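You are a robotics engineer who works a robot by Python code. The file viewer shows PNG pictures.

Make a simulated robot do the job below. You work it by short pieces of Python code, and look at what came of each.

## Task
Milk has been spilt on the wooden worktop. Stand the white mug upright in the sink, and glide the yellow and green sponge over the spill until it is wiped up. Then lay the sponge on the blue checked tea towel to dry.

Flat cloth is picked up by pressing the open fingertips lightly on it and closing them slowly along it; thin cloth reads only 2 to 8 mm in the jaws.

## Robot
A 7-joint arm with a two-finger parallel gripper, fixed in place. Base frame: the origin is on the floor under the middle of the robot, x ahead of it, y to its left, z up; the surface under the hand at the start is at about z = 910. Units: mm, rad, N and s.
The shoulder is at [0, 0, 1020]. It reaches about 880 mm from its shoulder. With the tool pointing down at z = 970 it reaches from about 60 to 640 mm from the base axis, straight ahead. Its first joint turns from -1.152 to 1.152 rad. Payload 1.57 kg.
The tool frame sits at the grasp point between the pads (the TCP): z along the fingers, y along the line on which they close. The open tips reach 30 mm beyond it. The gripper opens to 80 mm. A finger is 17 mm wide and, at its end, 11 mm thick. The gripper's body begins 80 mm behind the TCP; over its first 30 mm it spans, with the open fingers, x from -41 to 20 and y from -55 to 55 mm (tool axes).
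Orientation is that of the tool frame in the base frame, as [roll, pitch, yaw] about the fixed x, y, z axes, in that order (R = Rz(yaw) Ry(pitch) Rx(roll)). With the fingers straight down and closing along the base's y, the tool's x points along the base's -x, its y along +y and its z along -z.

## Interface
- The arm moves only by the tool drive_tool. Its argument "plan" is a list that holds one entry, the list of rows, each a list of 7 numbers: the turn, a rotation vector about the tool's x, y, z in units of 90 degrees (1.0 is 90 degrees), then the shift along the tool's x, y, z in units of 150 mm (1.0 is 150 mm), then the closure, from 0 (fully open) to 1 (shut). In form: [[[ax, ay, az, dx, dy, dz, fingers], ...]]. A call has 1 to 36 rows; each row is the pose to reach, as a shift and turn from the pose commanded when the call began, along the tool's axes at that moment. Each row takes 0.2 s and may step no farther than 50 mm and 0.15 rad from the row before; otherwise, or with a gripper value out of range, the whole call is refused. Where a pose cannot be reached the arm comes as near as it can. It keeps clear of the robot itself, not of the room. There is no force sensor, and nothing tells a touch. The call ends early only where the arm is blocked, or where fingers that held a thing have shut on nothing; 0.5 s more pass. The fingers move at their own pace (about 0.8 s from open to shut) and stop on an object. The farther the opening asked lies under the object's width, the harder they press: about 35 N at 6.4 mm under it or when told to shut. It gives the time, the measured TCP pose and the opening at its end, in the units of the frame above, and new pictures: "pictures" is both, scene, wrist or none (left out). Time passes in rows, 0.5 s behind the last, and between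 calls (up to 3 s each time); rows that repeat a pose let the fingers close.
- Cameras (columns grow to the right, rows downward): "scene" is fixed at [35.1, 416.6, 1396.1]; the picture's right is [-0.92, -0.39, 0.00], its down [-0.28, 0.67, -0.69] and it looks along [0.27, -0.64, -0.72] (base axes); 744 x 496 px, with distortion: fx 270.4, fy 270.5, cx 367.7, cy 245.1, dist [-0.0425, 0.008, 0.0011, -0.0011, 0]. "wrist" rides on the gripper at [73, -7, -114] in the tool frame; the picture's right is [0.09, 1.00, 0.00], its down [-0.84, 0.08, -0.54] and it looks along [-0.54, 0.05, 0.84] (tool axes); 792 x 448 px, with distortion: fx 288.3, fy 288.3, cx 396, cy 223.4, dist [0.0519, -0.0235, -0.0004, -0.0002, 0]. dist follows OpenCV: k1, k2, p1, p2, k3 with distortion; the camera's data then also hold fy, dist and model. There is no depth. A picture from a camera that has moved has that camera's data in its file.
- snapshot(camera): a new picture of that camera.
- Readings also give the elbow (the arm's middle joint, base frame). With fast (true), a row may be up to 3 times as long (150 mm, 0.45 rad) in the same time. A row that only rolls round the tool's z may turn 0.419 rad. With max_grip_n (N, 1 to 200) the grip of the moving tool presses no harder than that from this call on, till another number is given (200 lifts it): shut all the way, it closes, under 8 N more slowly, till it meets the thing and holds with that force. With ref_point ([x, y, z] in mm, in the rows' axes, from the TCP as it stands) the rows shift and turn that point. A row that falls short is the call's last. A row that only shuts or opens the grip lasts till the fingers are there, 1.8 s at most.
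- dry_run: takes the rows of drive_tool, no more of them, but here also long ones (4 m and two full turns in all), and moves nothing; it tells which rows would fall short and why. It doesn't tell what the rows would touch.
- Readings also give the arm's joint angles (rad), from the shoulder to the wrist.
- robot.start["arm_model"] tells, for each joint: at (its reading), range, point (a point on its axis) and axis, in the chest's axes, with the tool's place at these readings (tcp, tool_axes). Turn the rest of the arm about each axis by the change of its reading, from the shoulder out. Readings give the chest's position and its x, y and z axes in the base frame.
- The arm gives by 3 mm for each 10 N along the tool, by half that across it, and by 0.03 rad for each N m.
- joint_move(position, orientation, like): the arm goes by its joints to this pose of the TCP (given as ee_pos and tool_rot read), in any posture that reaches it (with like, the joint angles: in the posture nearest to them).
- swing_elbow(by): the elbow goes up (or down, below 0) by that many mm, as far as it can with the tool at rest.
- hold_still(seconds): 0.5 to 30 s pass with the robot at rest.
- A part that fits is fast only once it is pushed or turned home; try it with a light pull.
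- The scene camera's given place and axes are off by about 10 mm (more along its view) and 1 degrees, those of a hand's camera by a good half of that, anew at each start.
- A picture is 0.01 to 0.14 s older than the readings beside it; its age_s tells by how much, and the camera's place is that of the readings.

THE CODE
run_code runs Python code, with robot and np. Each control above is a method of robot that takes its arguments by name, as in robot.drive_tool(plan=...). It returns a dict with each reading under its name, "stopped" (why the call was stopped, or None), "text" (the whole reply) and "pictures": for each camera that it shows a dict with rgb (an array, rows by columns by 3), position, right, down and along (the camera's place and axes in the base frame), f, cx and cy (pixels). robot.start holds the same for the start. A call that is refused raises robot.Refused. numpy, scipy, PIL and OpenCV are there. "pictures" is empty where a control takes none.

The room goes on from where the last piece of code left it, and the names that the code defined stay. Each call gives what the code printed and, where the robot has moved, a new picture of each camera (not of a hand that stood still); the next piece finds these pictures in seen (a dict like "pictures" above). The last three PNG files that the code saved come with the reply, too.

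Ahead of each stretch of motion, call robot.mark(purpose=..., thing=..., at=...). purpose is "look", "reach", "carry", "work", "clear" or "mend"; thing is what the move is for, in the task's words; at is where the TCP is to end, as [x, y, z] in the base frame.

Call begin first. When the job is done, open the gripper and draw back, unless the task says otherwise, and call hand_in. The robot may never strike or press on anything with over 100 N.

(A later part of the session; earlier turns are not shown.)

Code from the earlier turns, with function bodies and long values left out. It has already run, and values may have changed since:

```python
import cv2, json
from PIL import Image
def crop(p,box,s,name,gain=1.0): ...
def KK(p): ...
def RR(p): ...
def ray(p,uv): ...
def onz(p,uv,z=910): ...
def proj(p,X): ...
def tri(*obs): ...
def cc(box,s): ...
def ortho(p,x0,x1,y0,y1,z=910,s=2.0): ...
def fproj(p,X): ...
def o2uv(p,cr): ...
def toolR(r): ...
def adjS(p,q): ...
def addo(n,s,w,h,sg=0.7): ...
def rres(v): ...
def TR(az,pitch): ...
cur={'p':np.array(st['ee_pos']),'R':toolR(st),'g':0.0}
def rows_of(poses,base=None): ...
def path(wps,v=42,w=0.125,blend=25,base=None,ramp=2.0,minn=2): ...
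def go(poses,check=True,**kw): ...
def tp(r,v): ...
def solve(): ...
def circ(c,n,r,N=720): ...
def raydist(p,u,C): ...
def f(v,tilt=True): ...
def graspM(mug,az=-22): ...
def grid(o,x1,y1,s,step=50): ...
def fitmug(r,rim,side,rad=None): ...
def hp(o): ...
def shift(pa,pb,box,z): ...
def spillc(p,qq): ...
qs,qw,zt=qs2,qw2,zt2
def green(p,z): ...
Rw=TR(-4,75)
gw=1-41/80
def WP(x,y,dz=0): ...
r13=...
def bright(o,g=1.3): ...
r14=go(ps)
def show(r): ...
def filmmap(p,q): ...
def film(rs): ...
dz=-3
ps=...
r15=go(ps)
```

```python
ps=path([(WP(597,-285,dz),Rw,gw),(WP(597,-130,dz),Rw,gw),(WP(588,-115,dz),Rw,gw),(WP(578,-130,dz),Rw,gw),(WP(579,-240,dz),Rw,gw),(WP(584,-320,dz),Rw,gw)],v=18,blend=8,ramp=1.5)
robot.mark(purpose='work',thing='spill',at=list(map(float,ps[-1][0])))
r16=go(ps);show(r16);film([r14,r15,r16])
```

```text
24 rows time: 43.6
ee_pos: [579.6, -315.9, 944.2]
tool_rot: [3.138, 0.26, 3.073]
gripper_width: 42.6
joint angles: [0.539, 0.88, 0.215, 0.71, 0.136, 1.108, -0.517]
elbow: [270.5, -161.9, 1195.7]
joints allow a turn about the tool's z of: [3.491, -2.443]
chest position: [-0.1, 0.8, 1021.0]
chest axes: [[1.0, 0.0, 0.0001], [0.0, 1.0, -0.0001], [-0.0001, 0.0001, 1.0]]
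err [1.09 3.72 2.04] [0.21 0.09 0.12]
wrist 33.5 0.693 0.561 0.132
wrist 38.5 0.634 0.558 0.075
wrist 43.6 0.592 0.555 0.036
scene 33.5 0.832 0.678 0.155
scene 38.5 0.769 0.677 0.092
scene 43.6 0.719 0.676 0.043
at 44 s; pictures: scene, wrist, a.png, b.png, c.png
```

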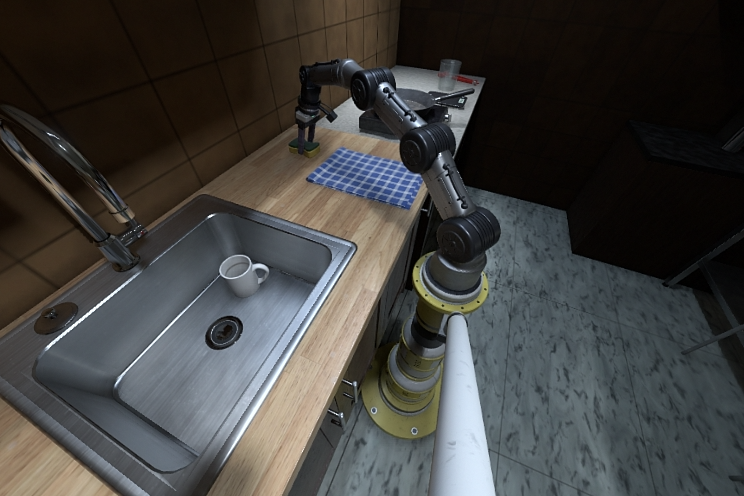

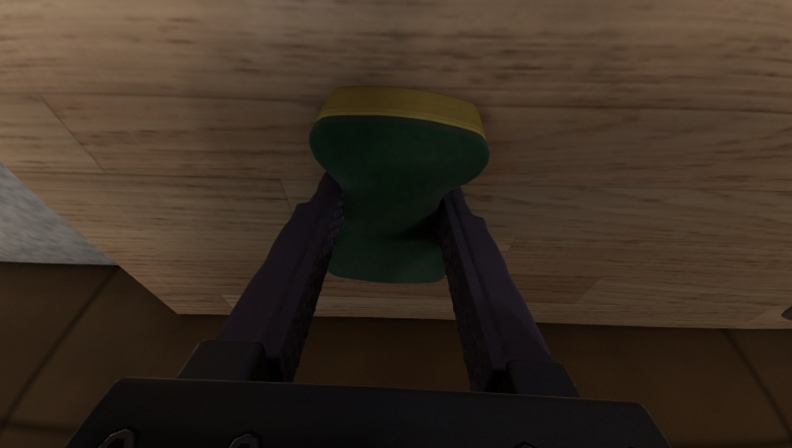

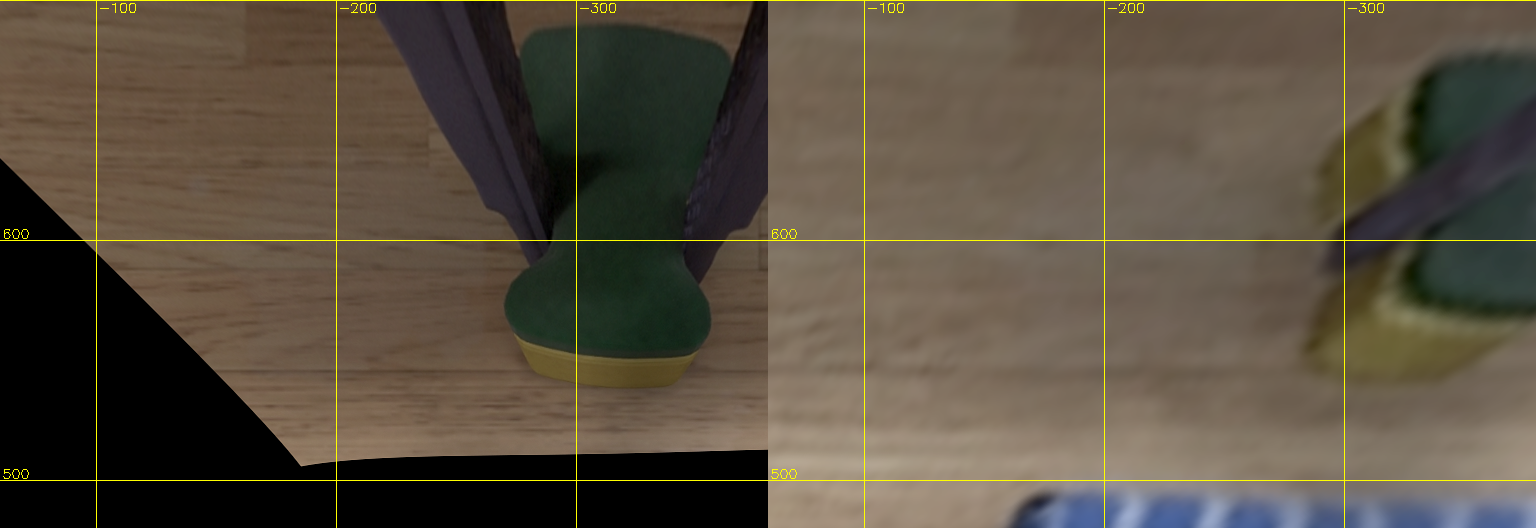

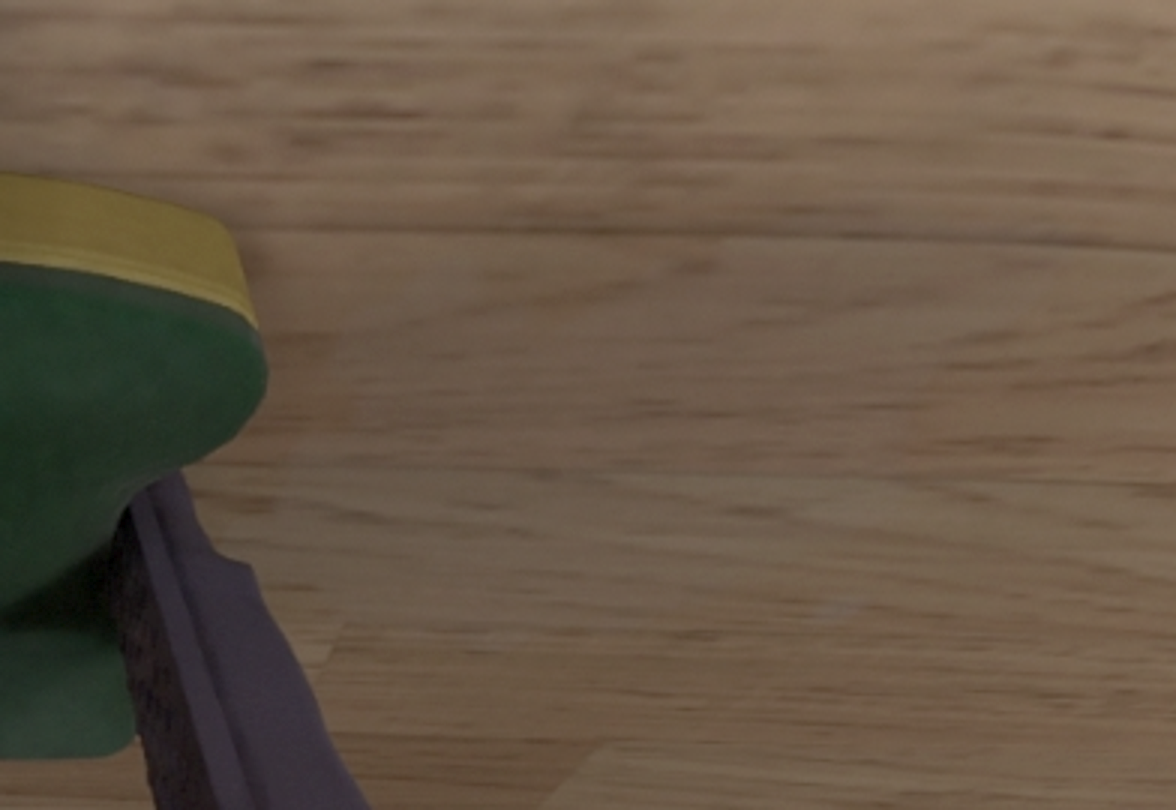

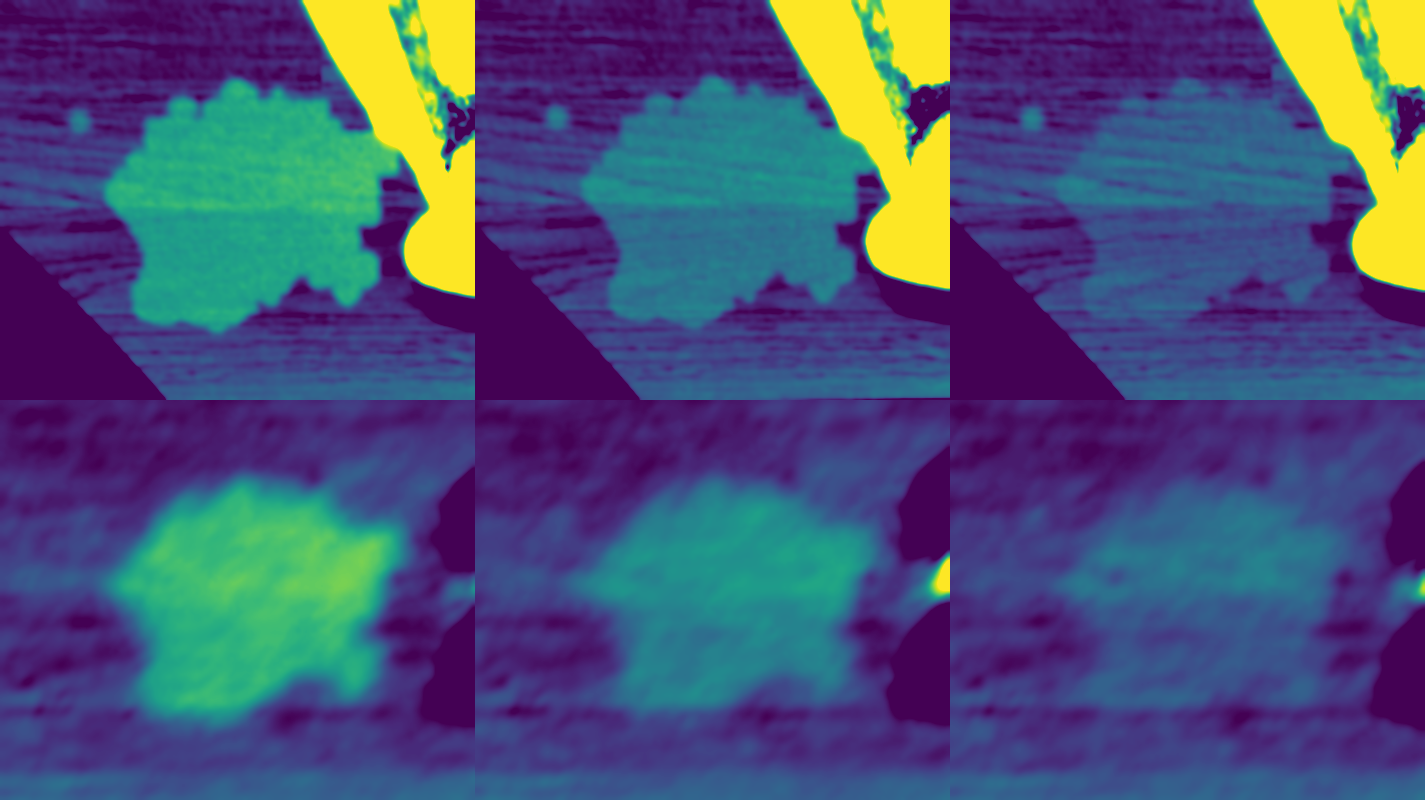

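```python
Rt=TR(-8,75);T=np.array([330,-272,950.5])
robot.mark(purpose='carry',thing='yellow and green sponge',at=list(map(float,T)))
p0=cur['p'].copy()
ps=path([(p0+[-6,2,55],Rw,gw),(T+[8,0,48],Rt,gw),(T+[0,0,4],Rt,gw)],v=38,blend=16,ramp=2)+[(T,Rt,gw)]
r17=go(ps)
crop(r17['pictures']['scene'],(250,110,450,230),6,'a.png',1.2)
crop(r17['pictures']['wrist'],(200,30,650,390),3,'b.png',1.4)
film([r15,r16,r17])
```

```text
12 rows time: 46.3
ee_pos: [332.2, -271.8, 950.6]
tool_rot: [-3.138, 0.262, 3.004]
gripper_width: 42.6
joint angles: [0.764, 0.031, 0.632, 1.623, 0.248, 0.653, -0.808]
elbow: [100.6, -96.7, 1334.8]
joints allow a turn about the tool's z of: [3.84, -2.094]
chest position: [0.0, 0.7, 1021.0]
chest axes: [[1.0, 0.0, 0.0], [0.0, 1.0, 0.0], [0.0, 0.0, 1.0]]
err [2.2 0.2 0.1] [-0.2   0.02  0.06]
wrist 38.5 0.634 0.558 0.075
wrist 43.6 0.592 0.555 0.036
wrist 46.3 0.906 1.071 -0.166
scene 38.5 0.769 0.677 0.092
scene 43.6 0.719 0.676 0.043
scene 46.3 0.705 0.676 0.029
at 46 s; pictures: scene, wrist, a.png, b.png, c.png
```

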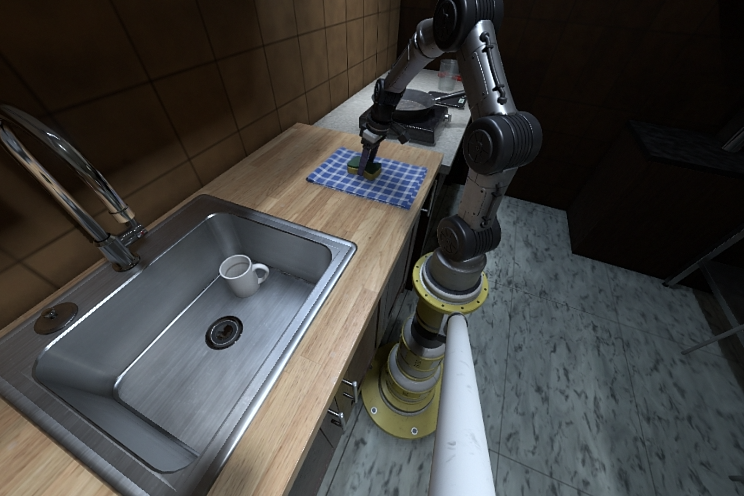

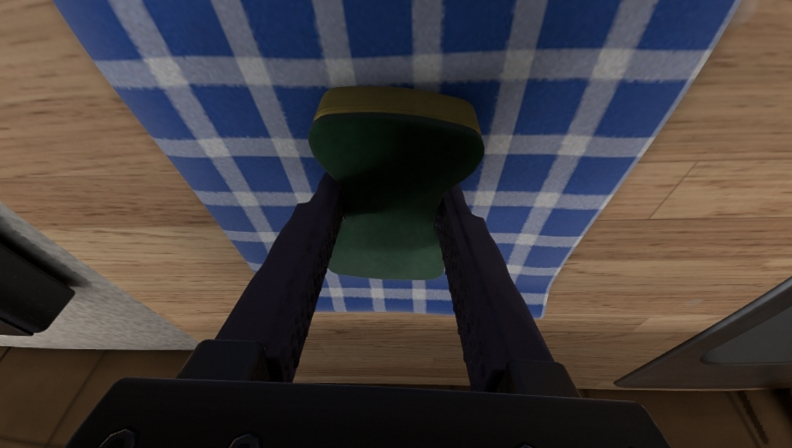

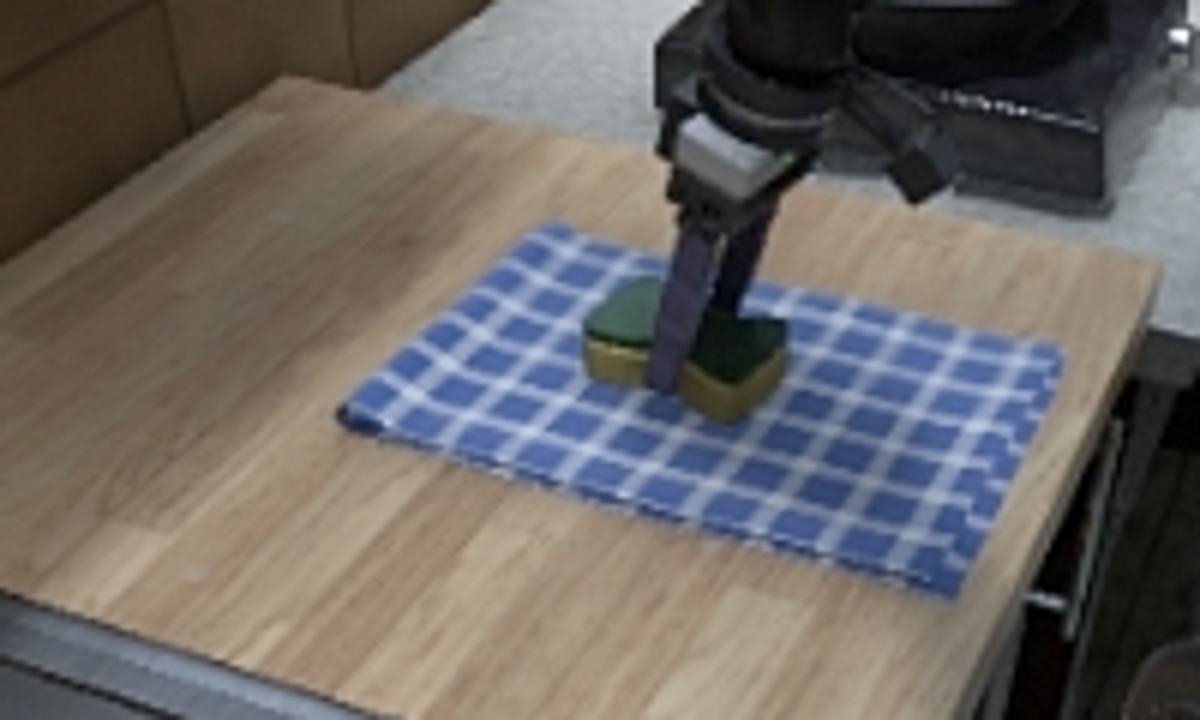

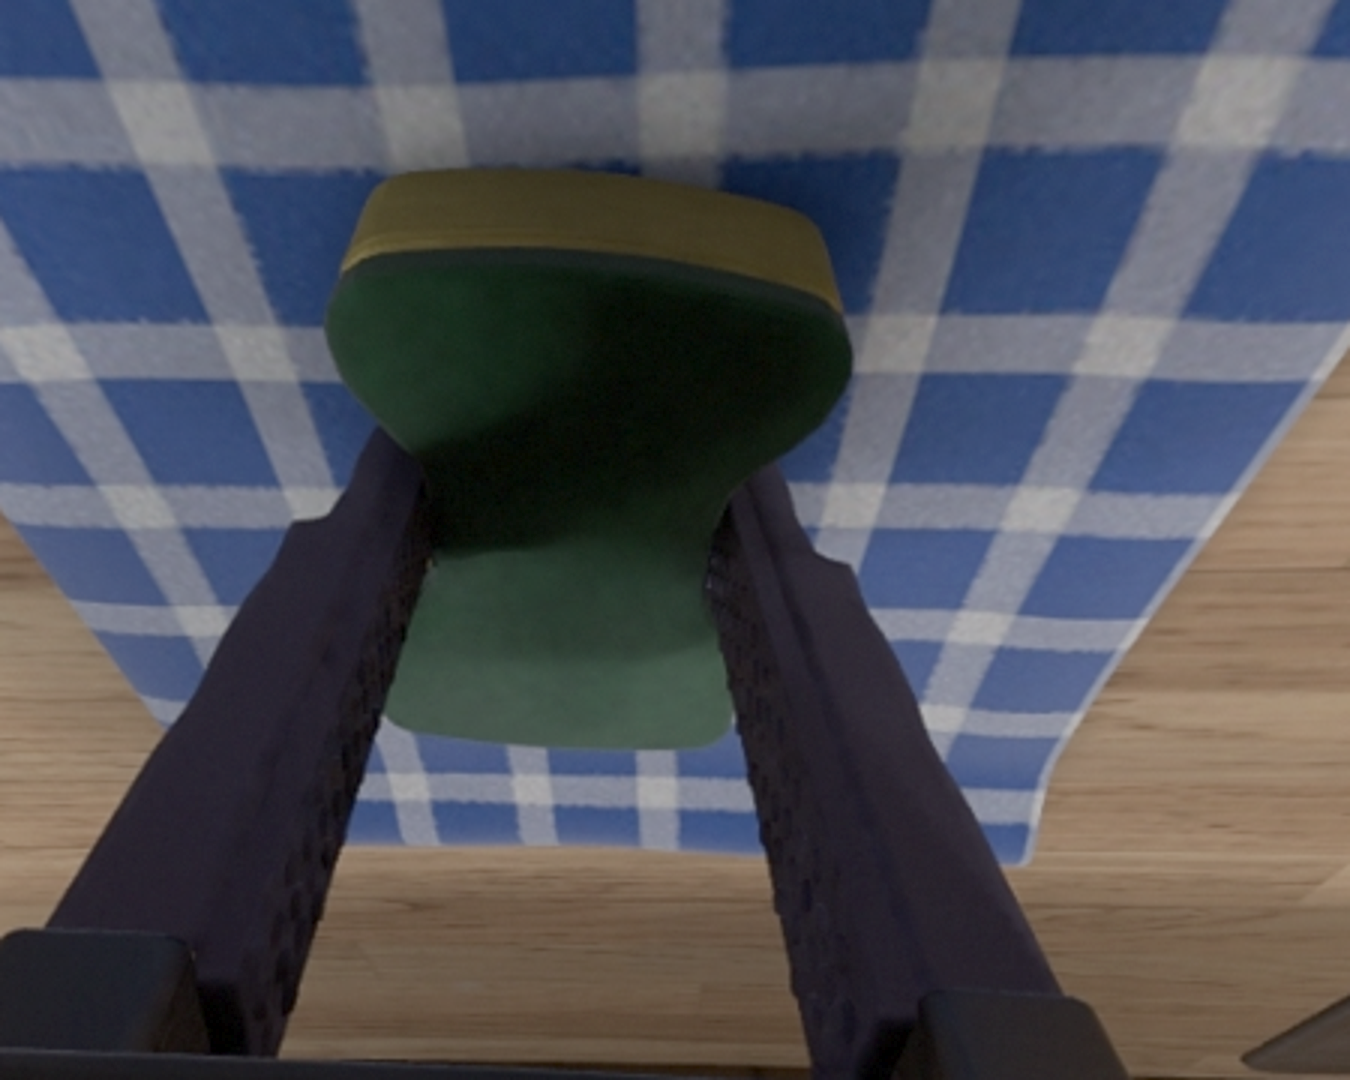

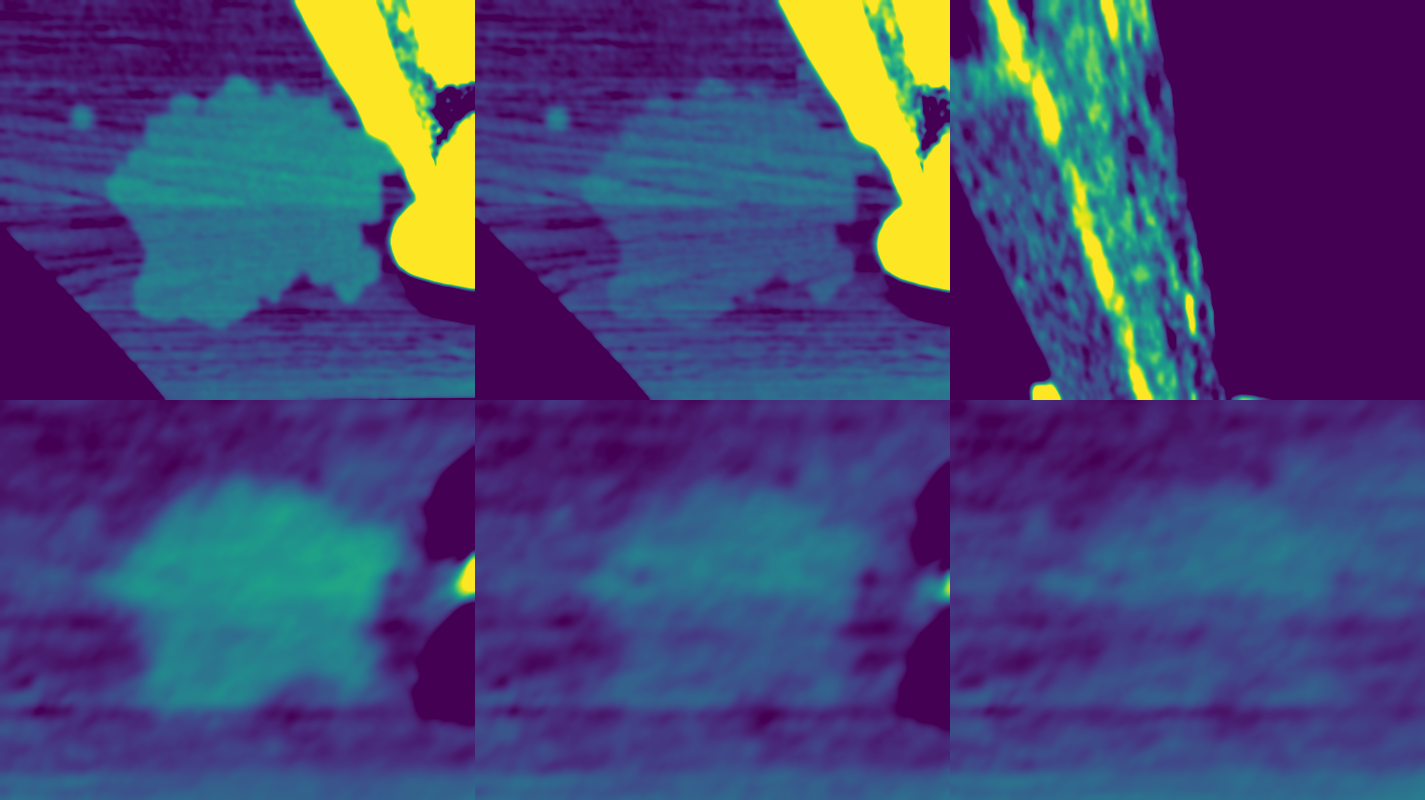

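```python
E=T-Rt[:,2]*150
robot.mark(purpose='clear',thing='yellow and green sponge',at=list(map(float,E)))
r18=go([(T,Rt,0.)]+path([(E,Rt,0.)],v=38,base=dict(p=T,R=Rt,g=0.)))
crop(r18['pictures']['scene'],(190,110,450,320),5,'a.png',1.2)
Image.fromarray(bright(ortho(adjS(r18['pictures']['wrist'],qw),230,760,-520,20,zt,2))).save('b.png')
film([r16,r17,r18])
```

```text
7 rows time: 48.7
ee_pos: [292.6, -265.0, 1096.6]
tool_rot: [-3.137, 0.262, 3.004]
gripper_width: 79.6
joint angles: [0.827, -0.112, 0.424, 1.569, 0.187, 1.061, -0.766]
elbow: [40.8, -45.0, 1369.8]
joints allow a turn about the tool's z of: [3.665, -2.269]
chest position: [0.0, 0.7, 1021.0]
chest axes: [[1.0, 0.0, 0.0], [0.0, 1.0, 0.0], [0.0, 0.0, 1.0]]
err [1.05 1.6  1.21] [-0.25  0.02  0.05]
wrist 43.6 0.592 0.555 0.036
wrist 46.3 0.906 1.071 -0.166
wrist 48.7 0.562 0.804 -0.242
scene 43.6 0.719 0.676 0.043
scene 46.3 0.705 0.676 0.029
scene 48.7 0.693 0.675 0.018
at 49 s; pictures: scene, wrist, a.png, b.png, c.png
```

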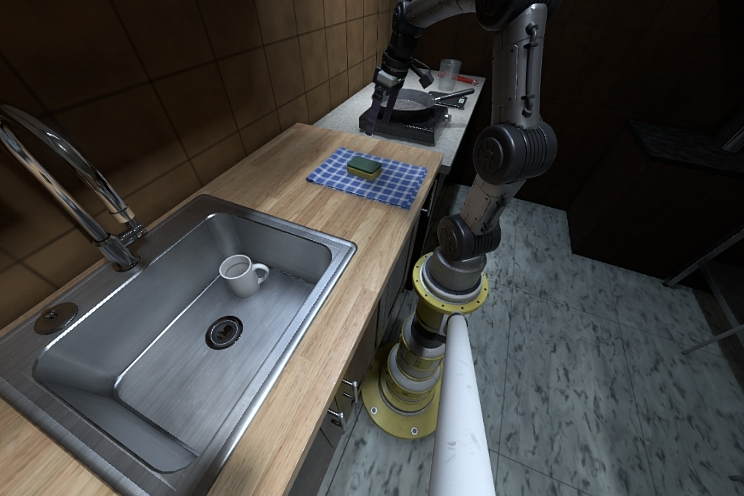

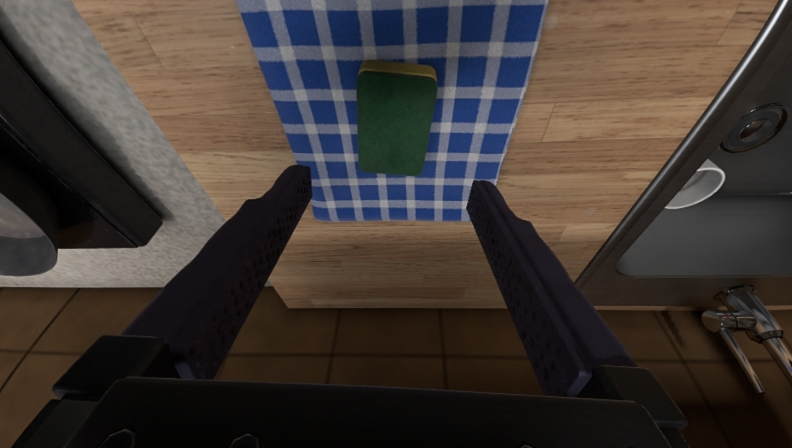

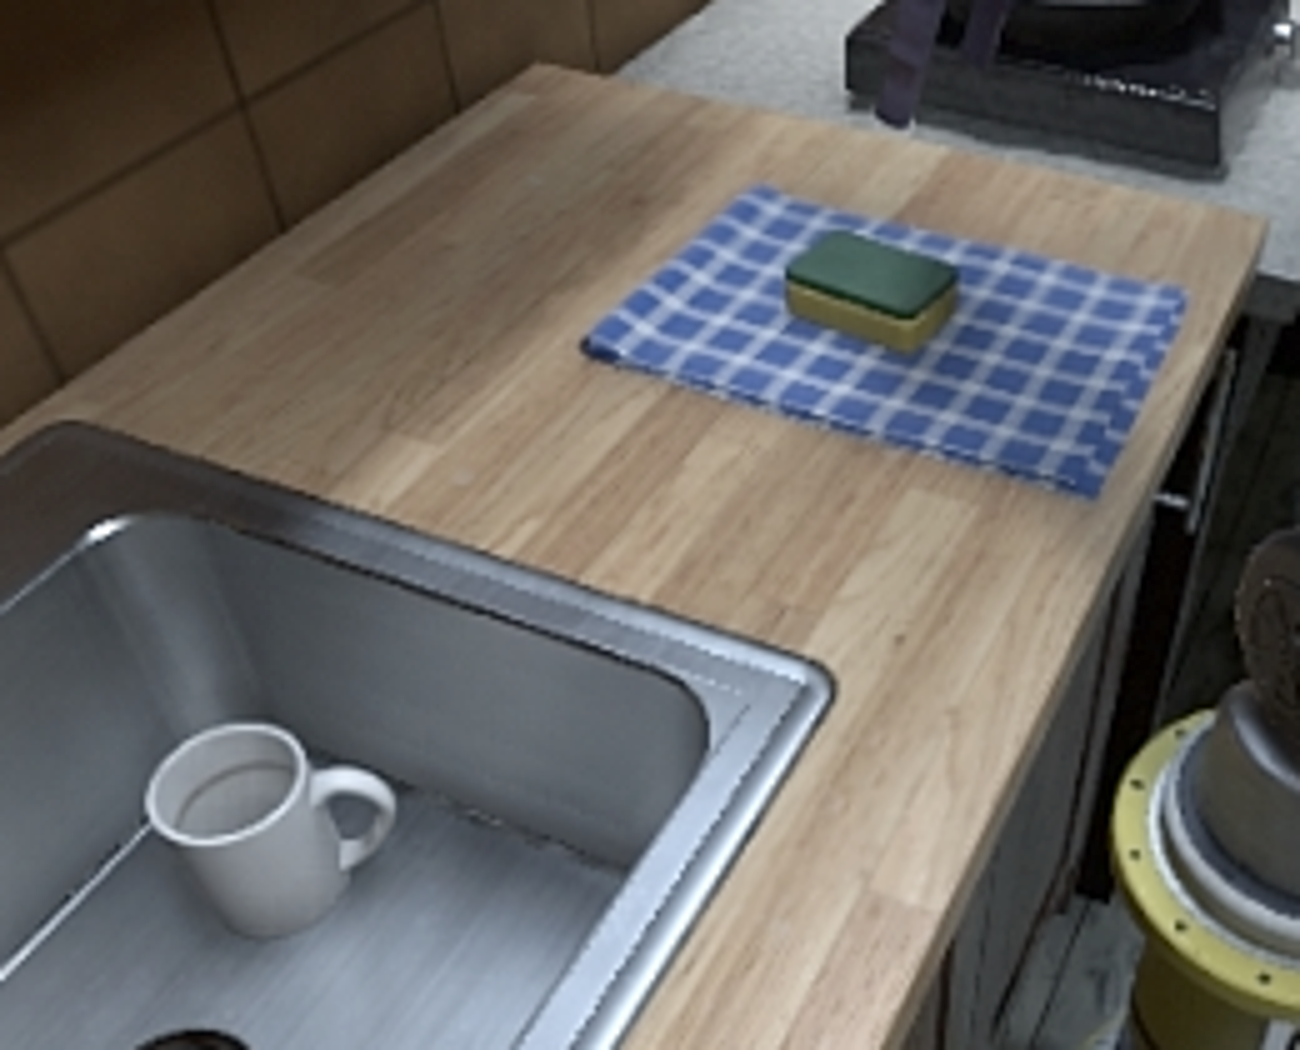

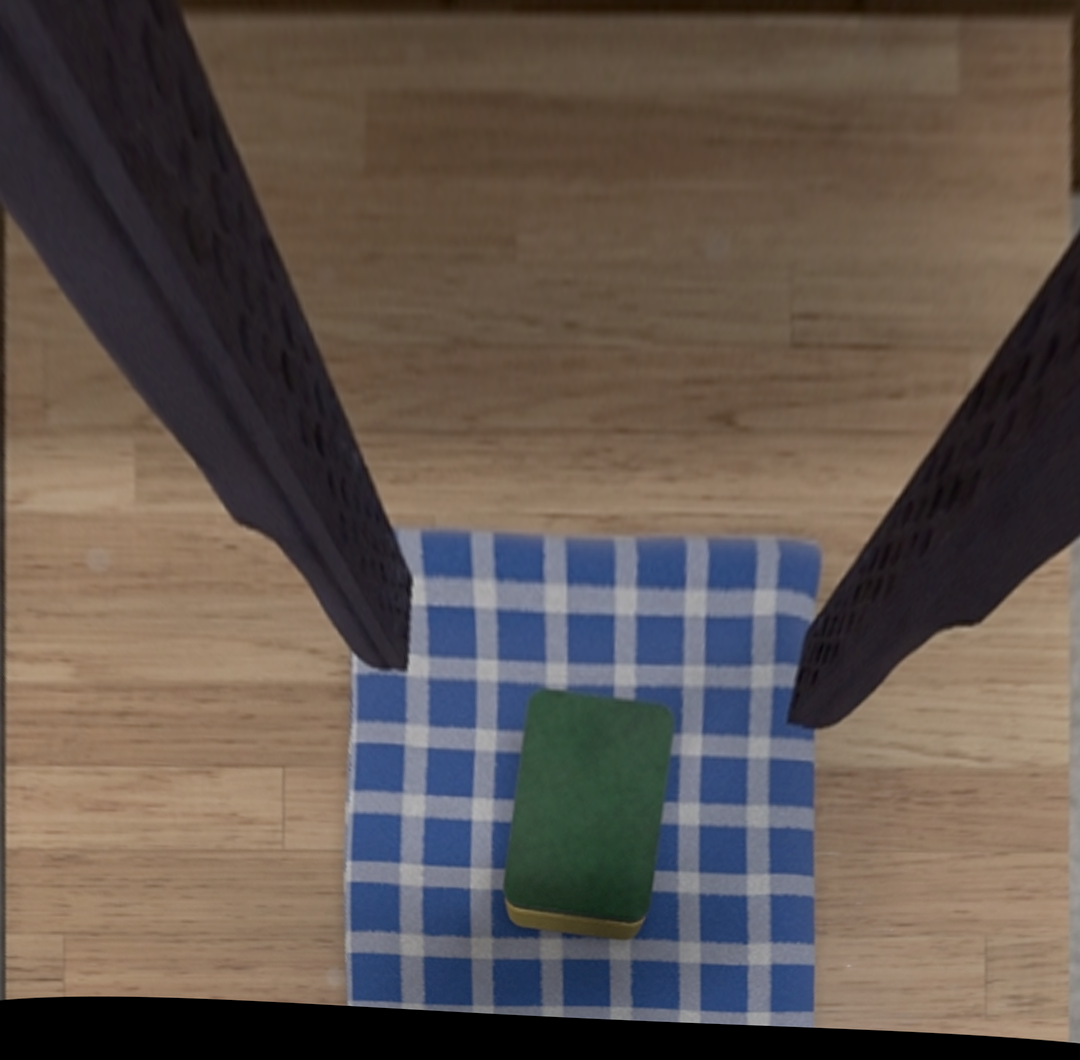

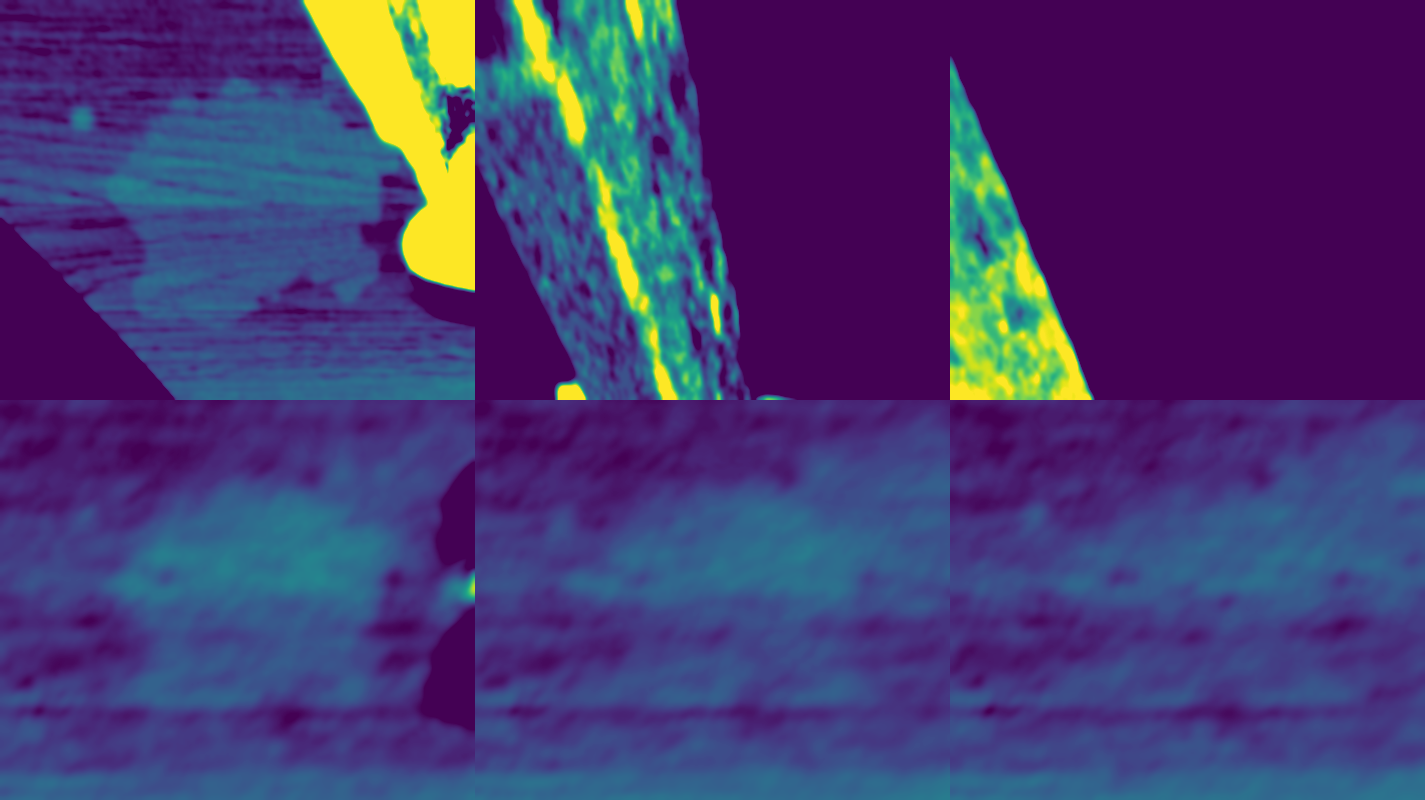

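Request:
hand_in()

```text
Handed in.
```

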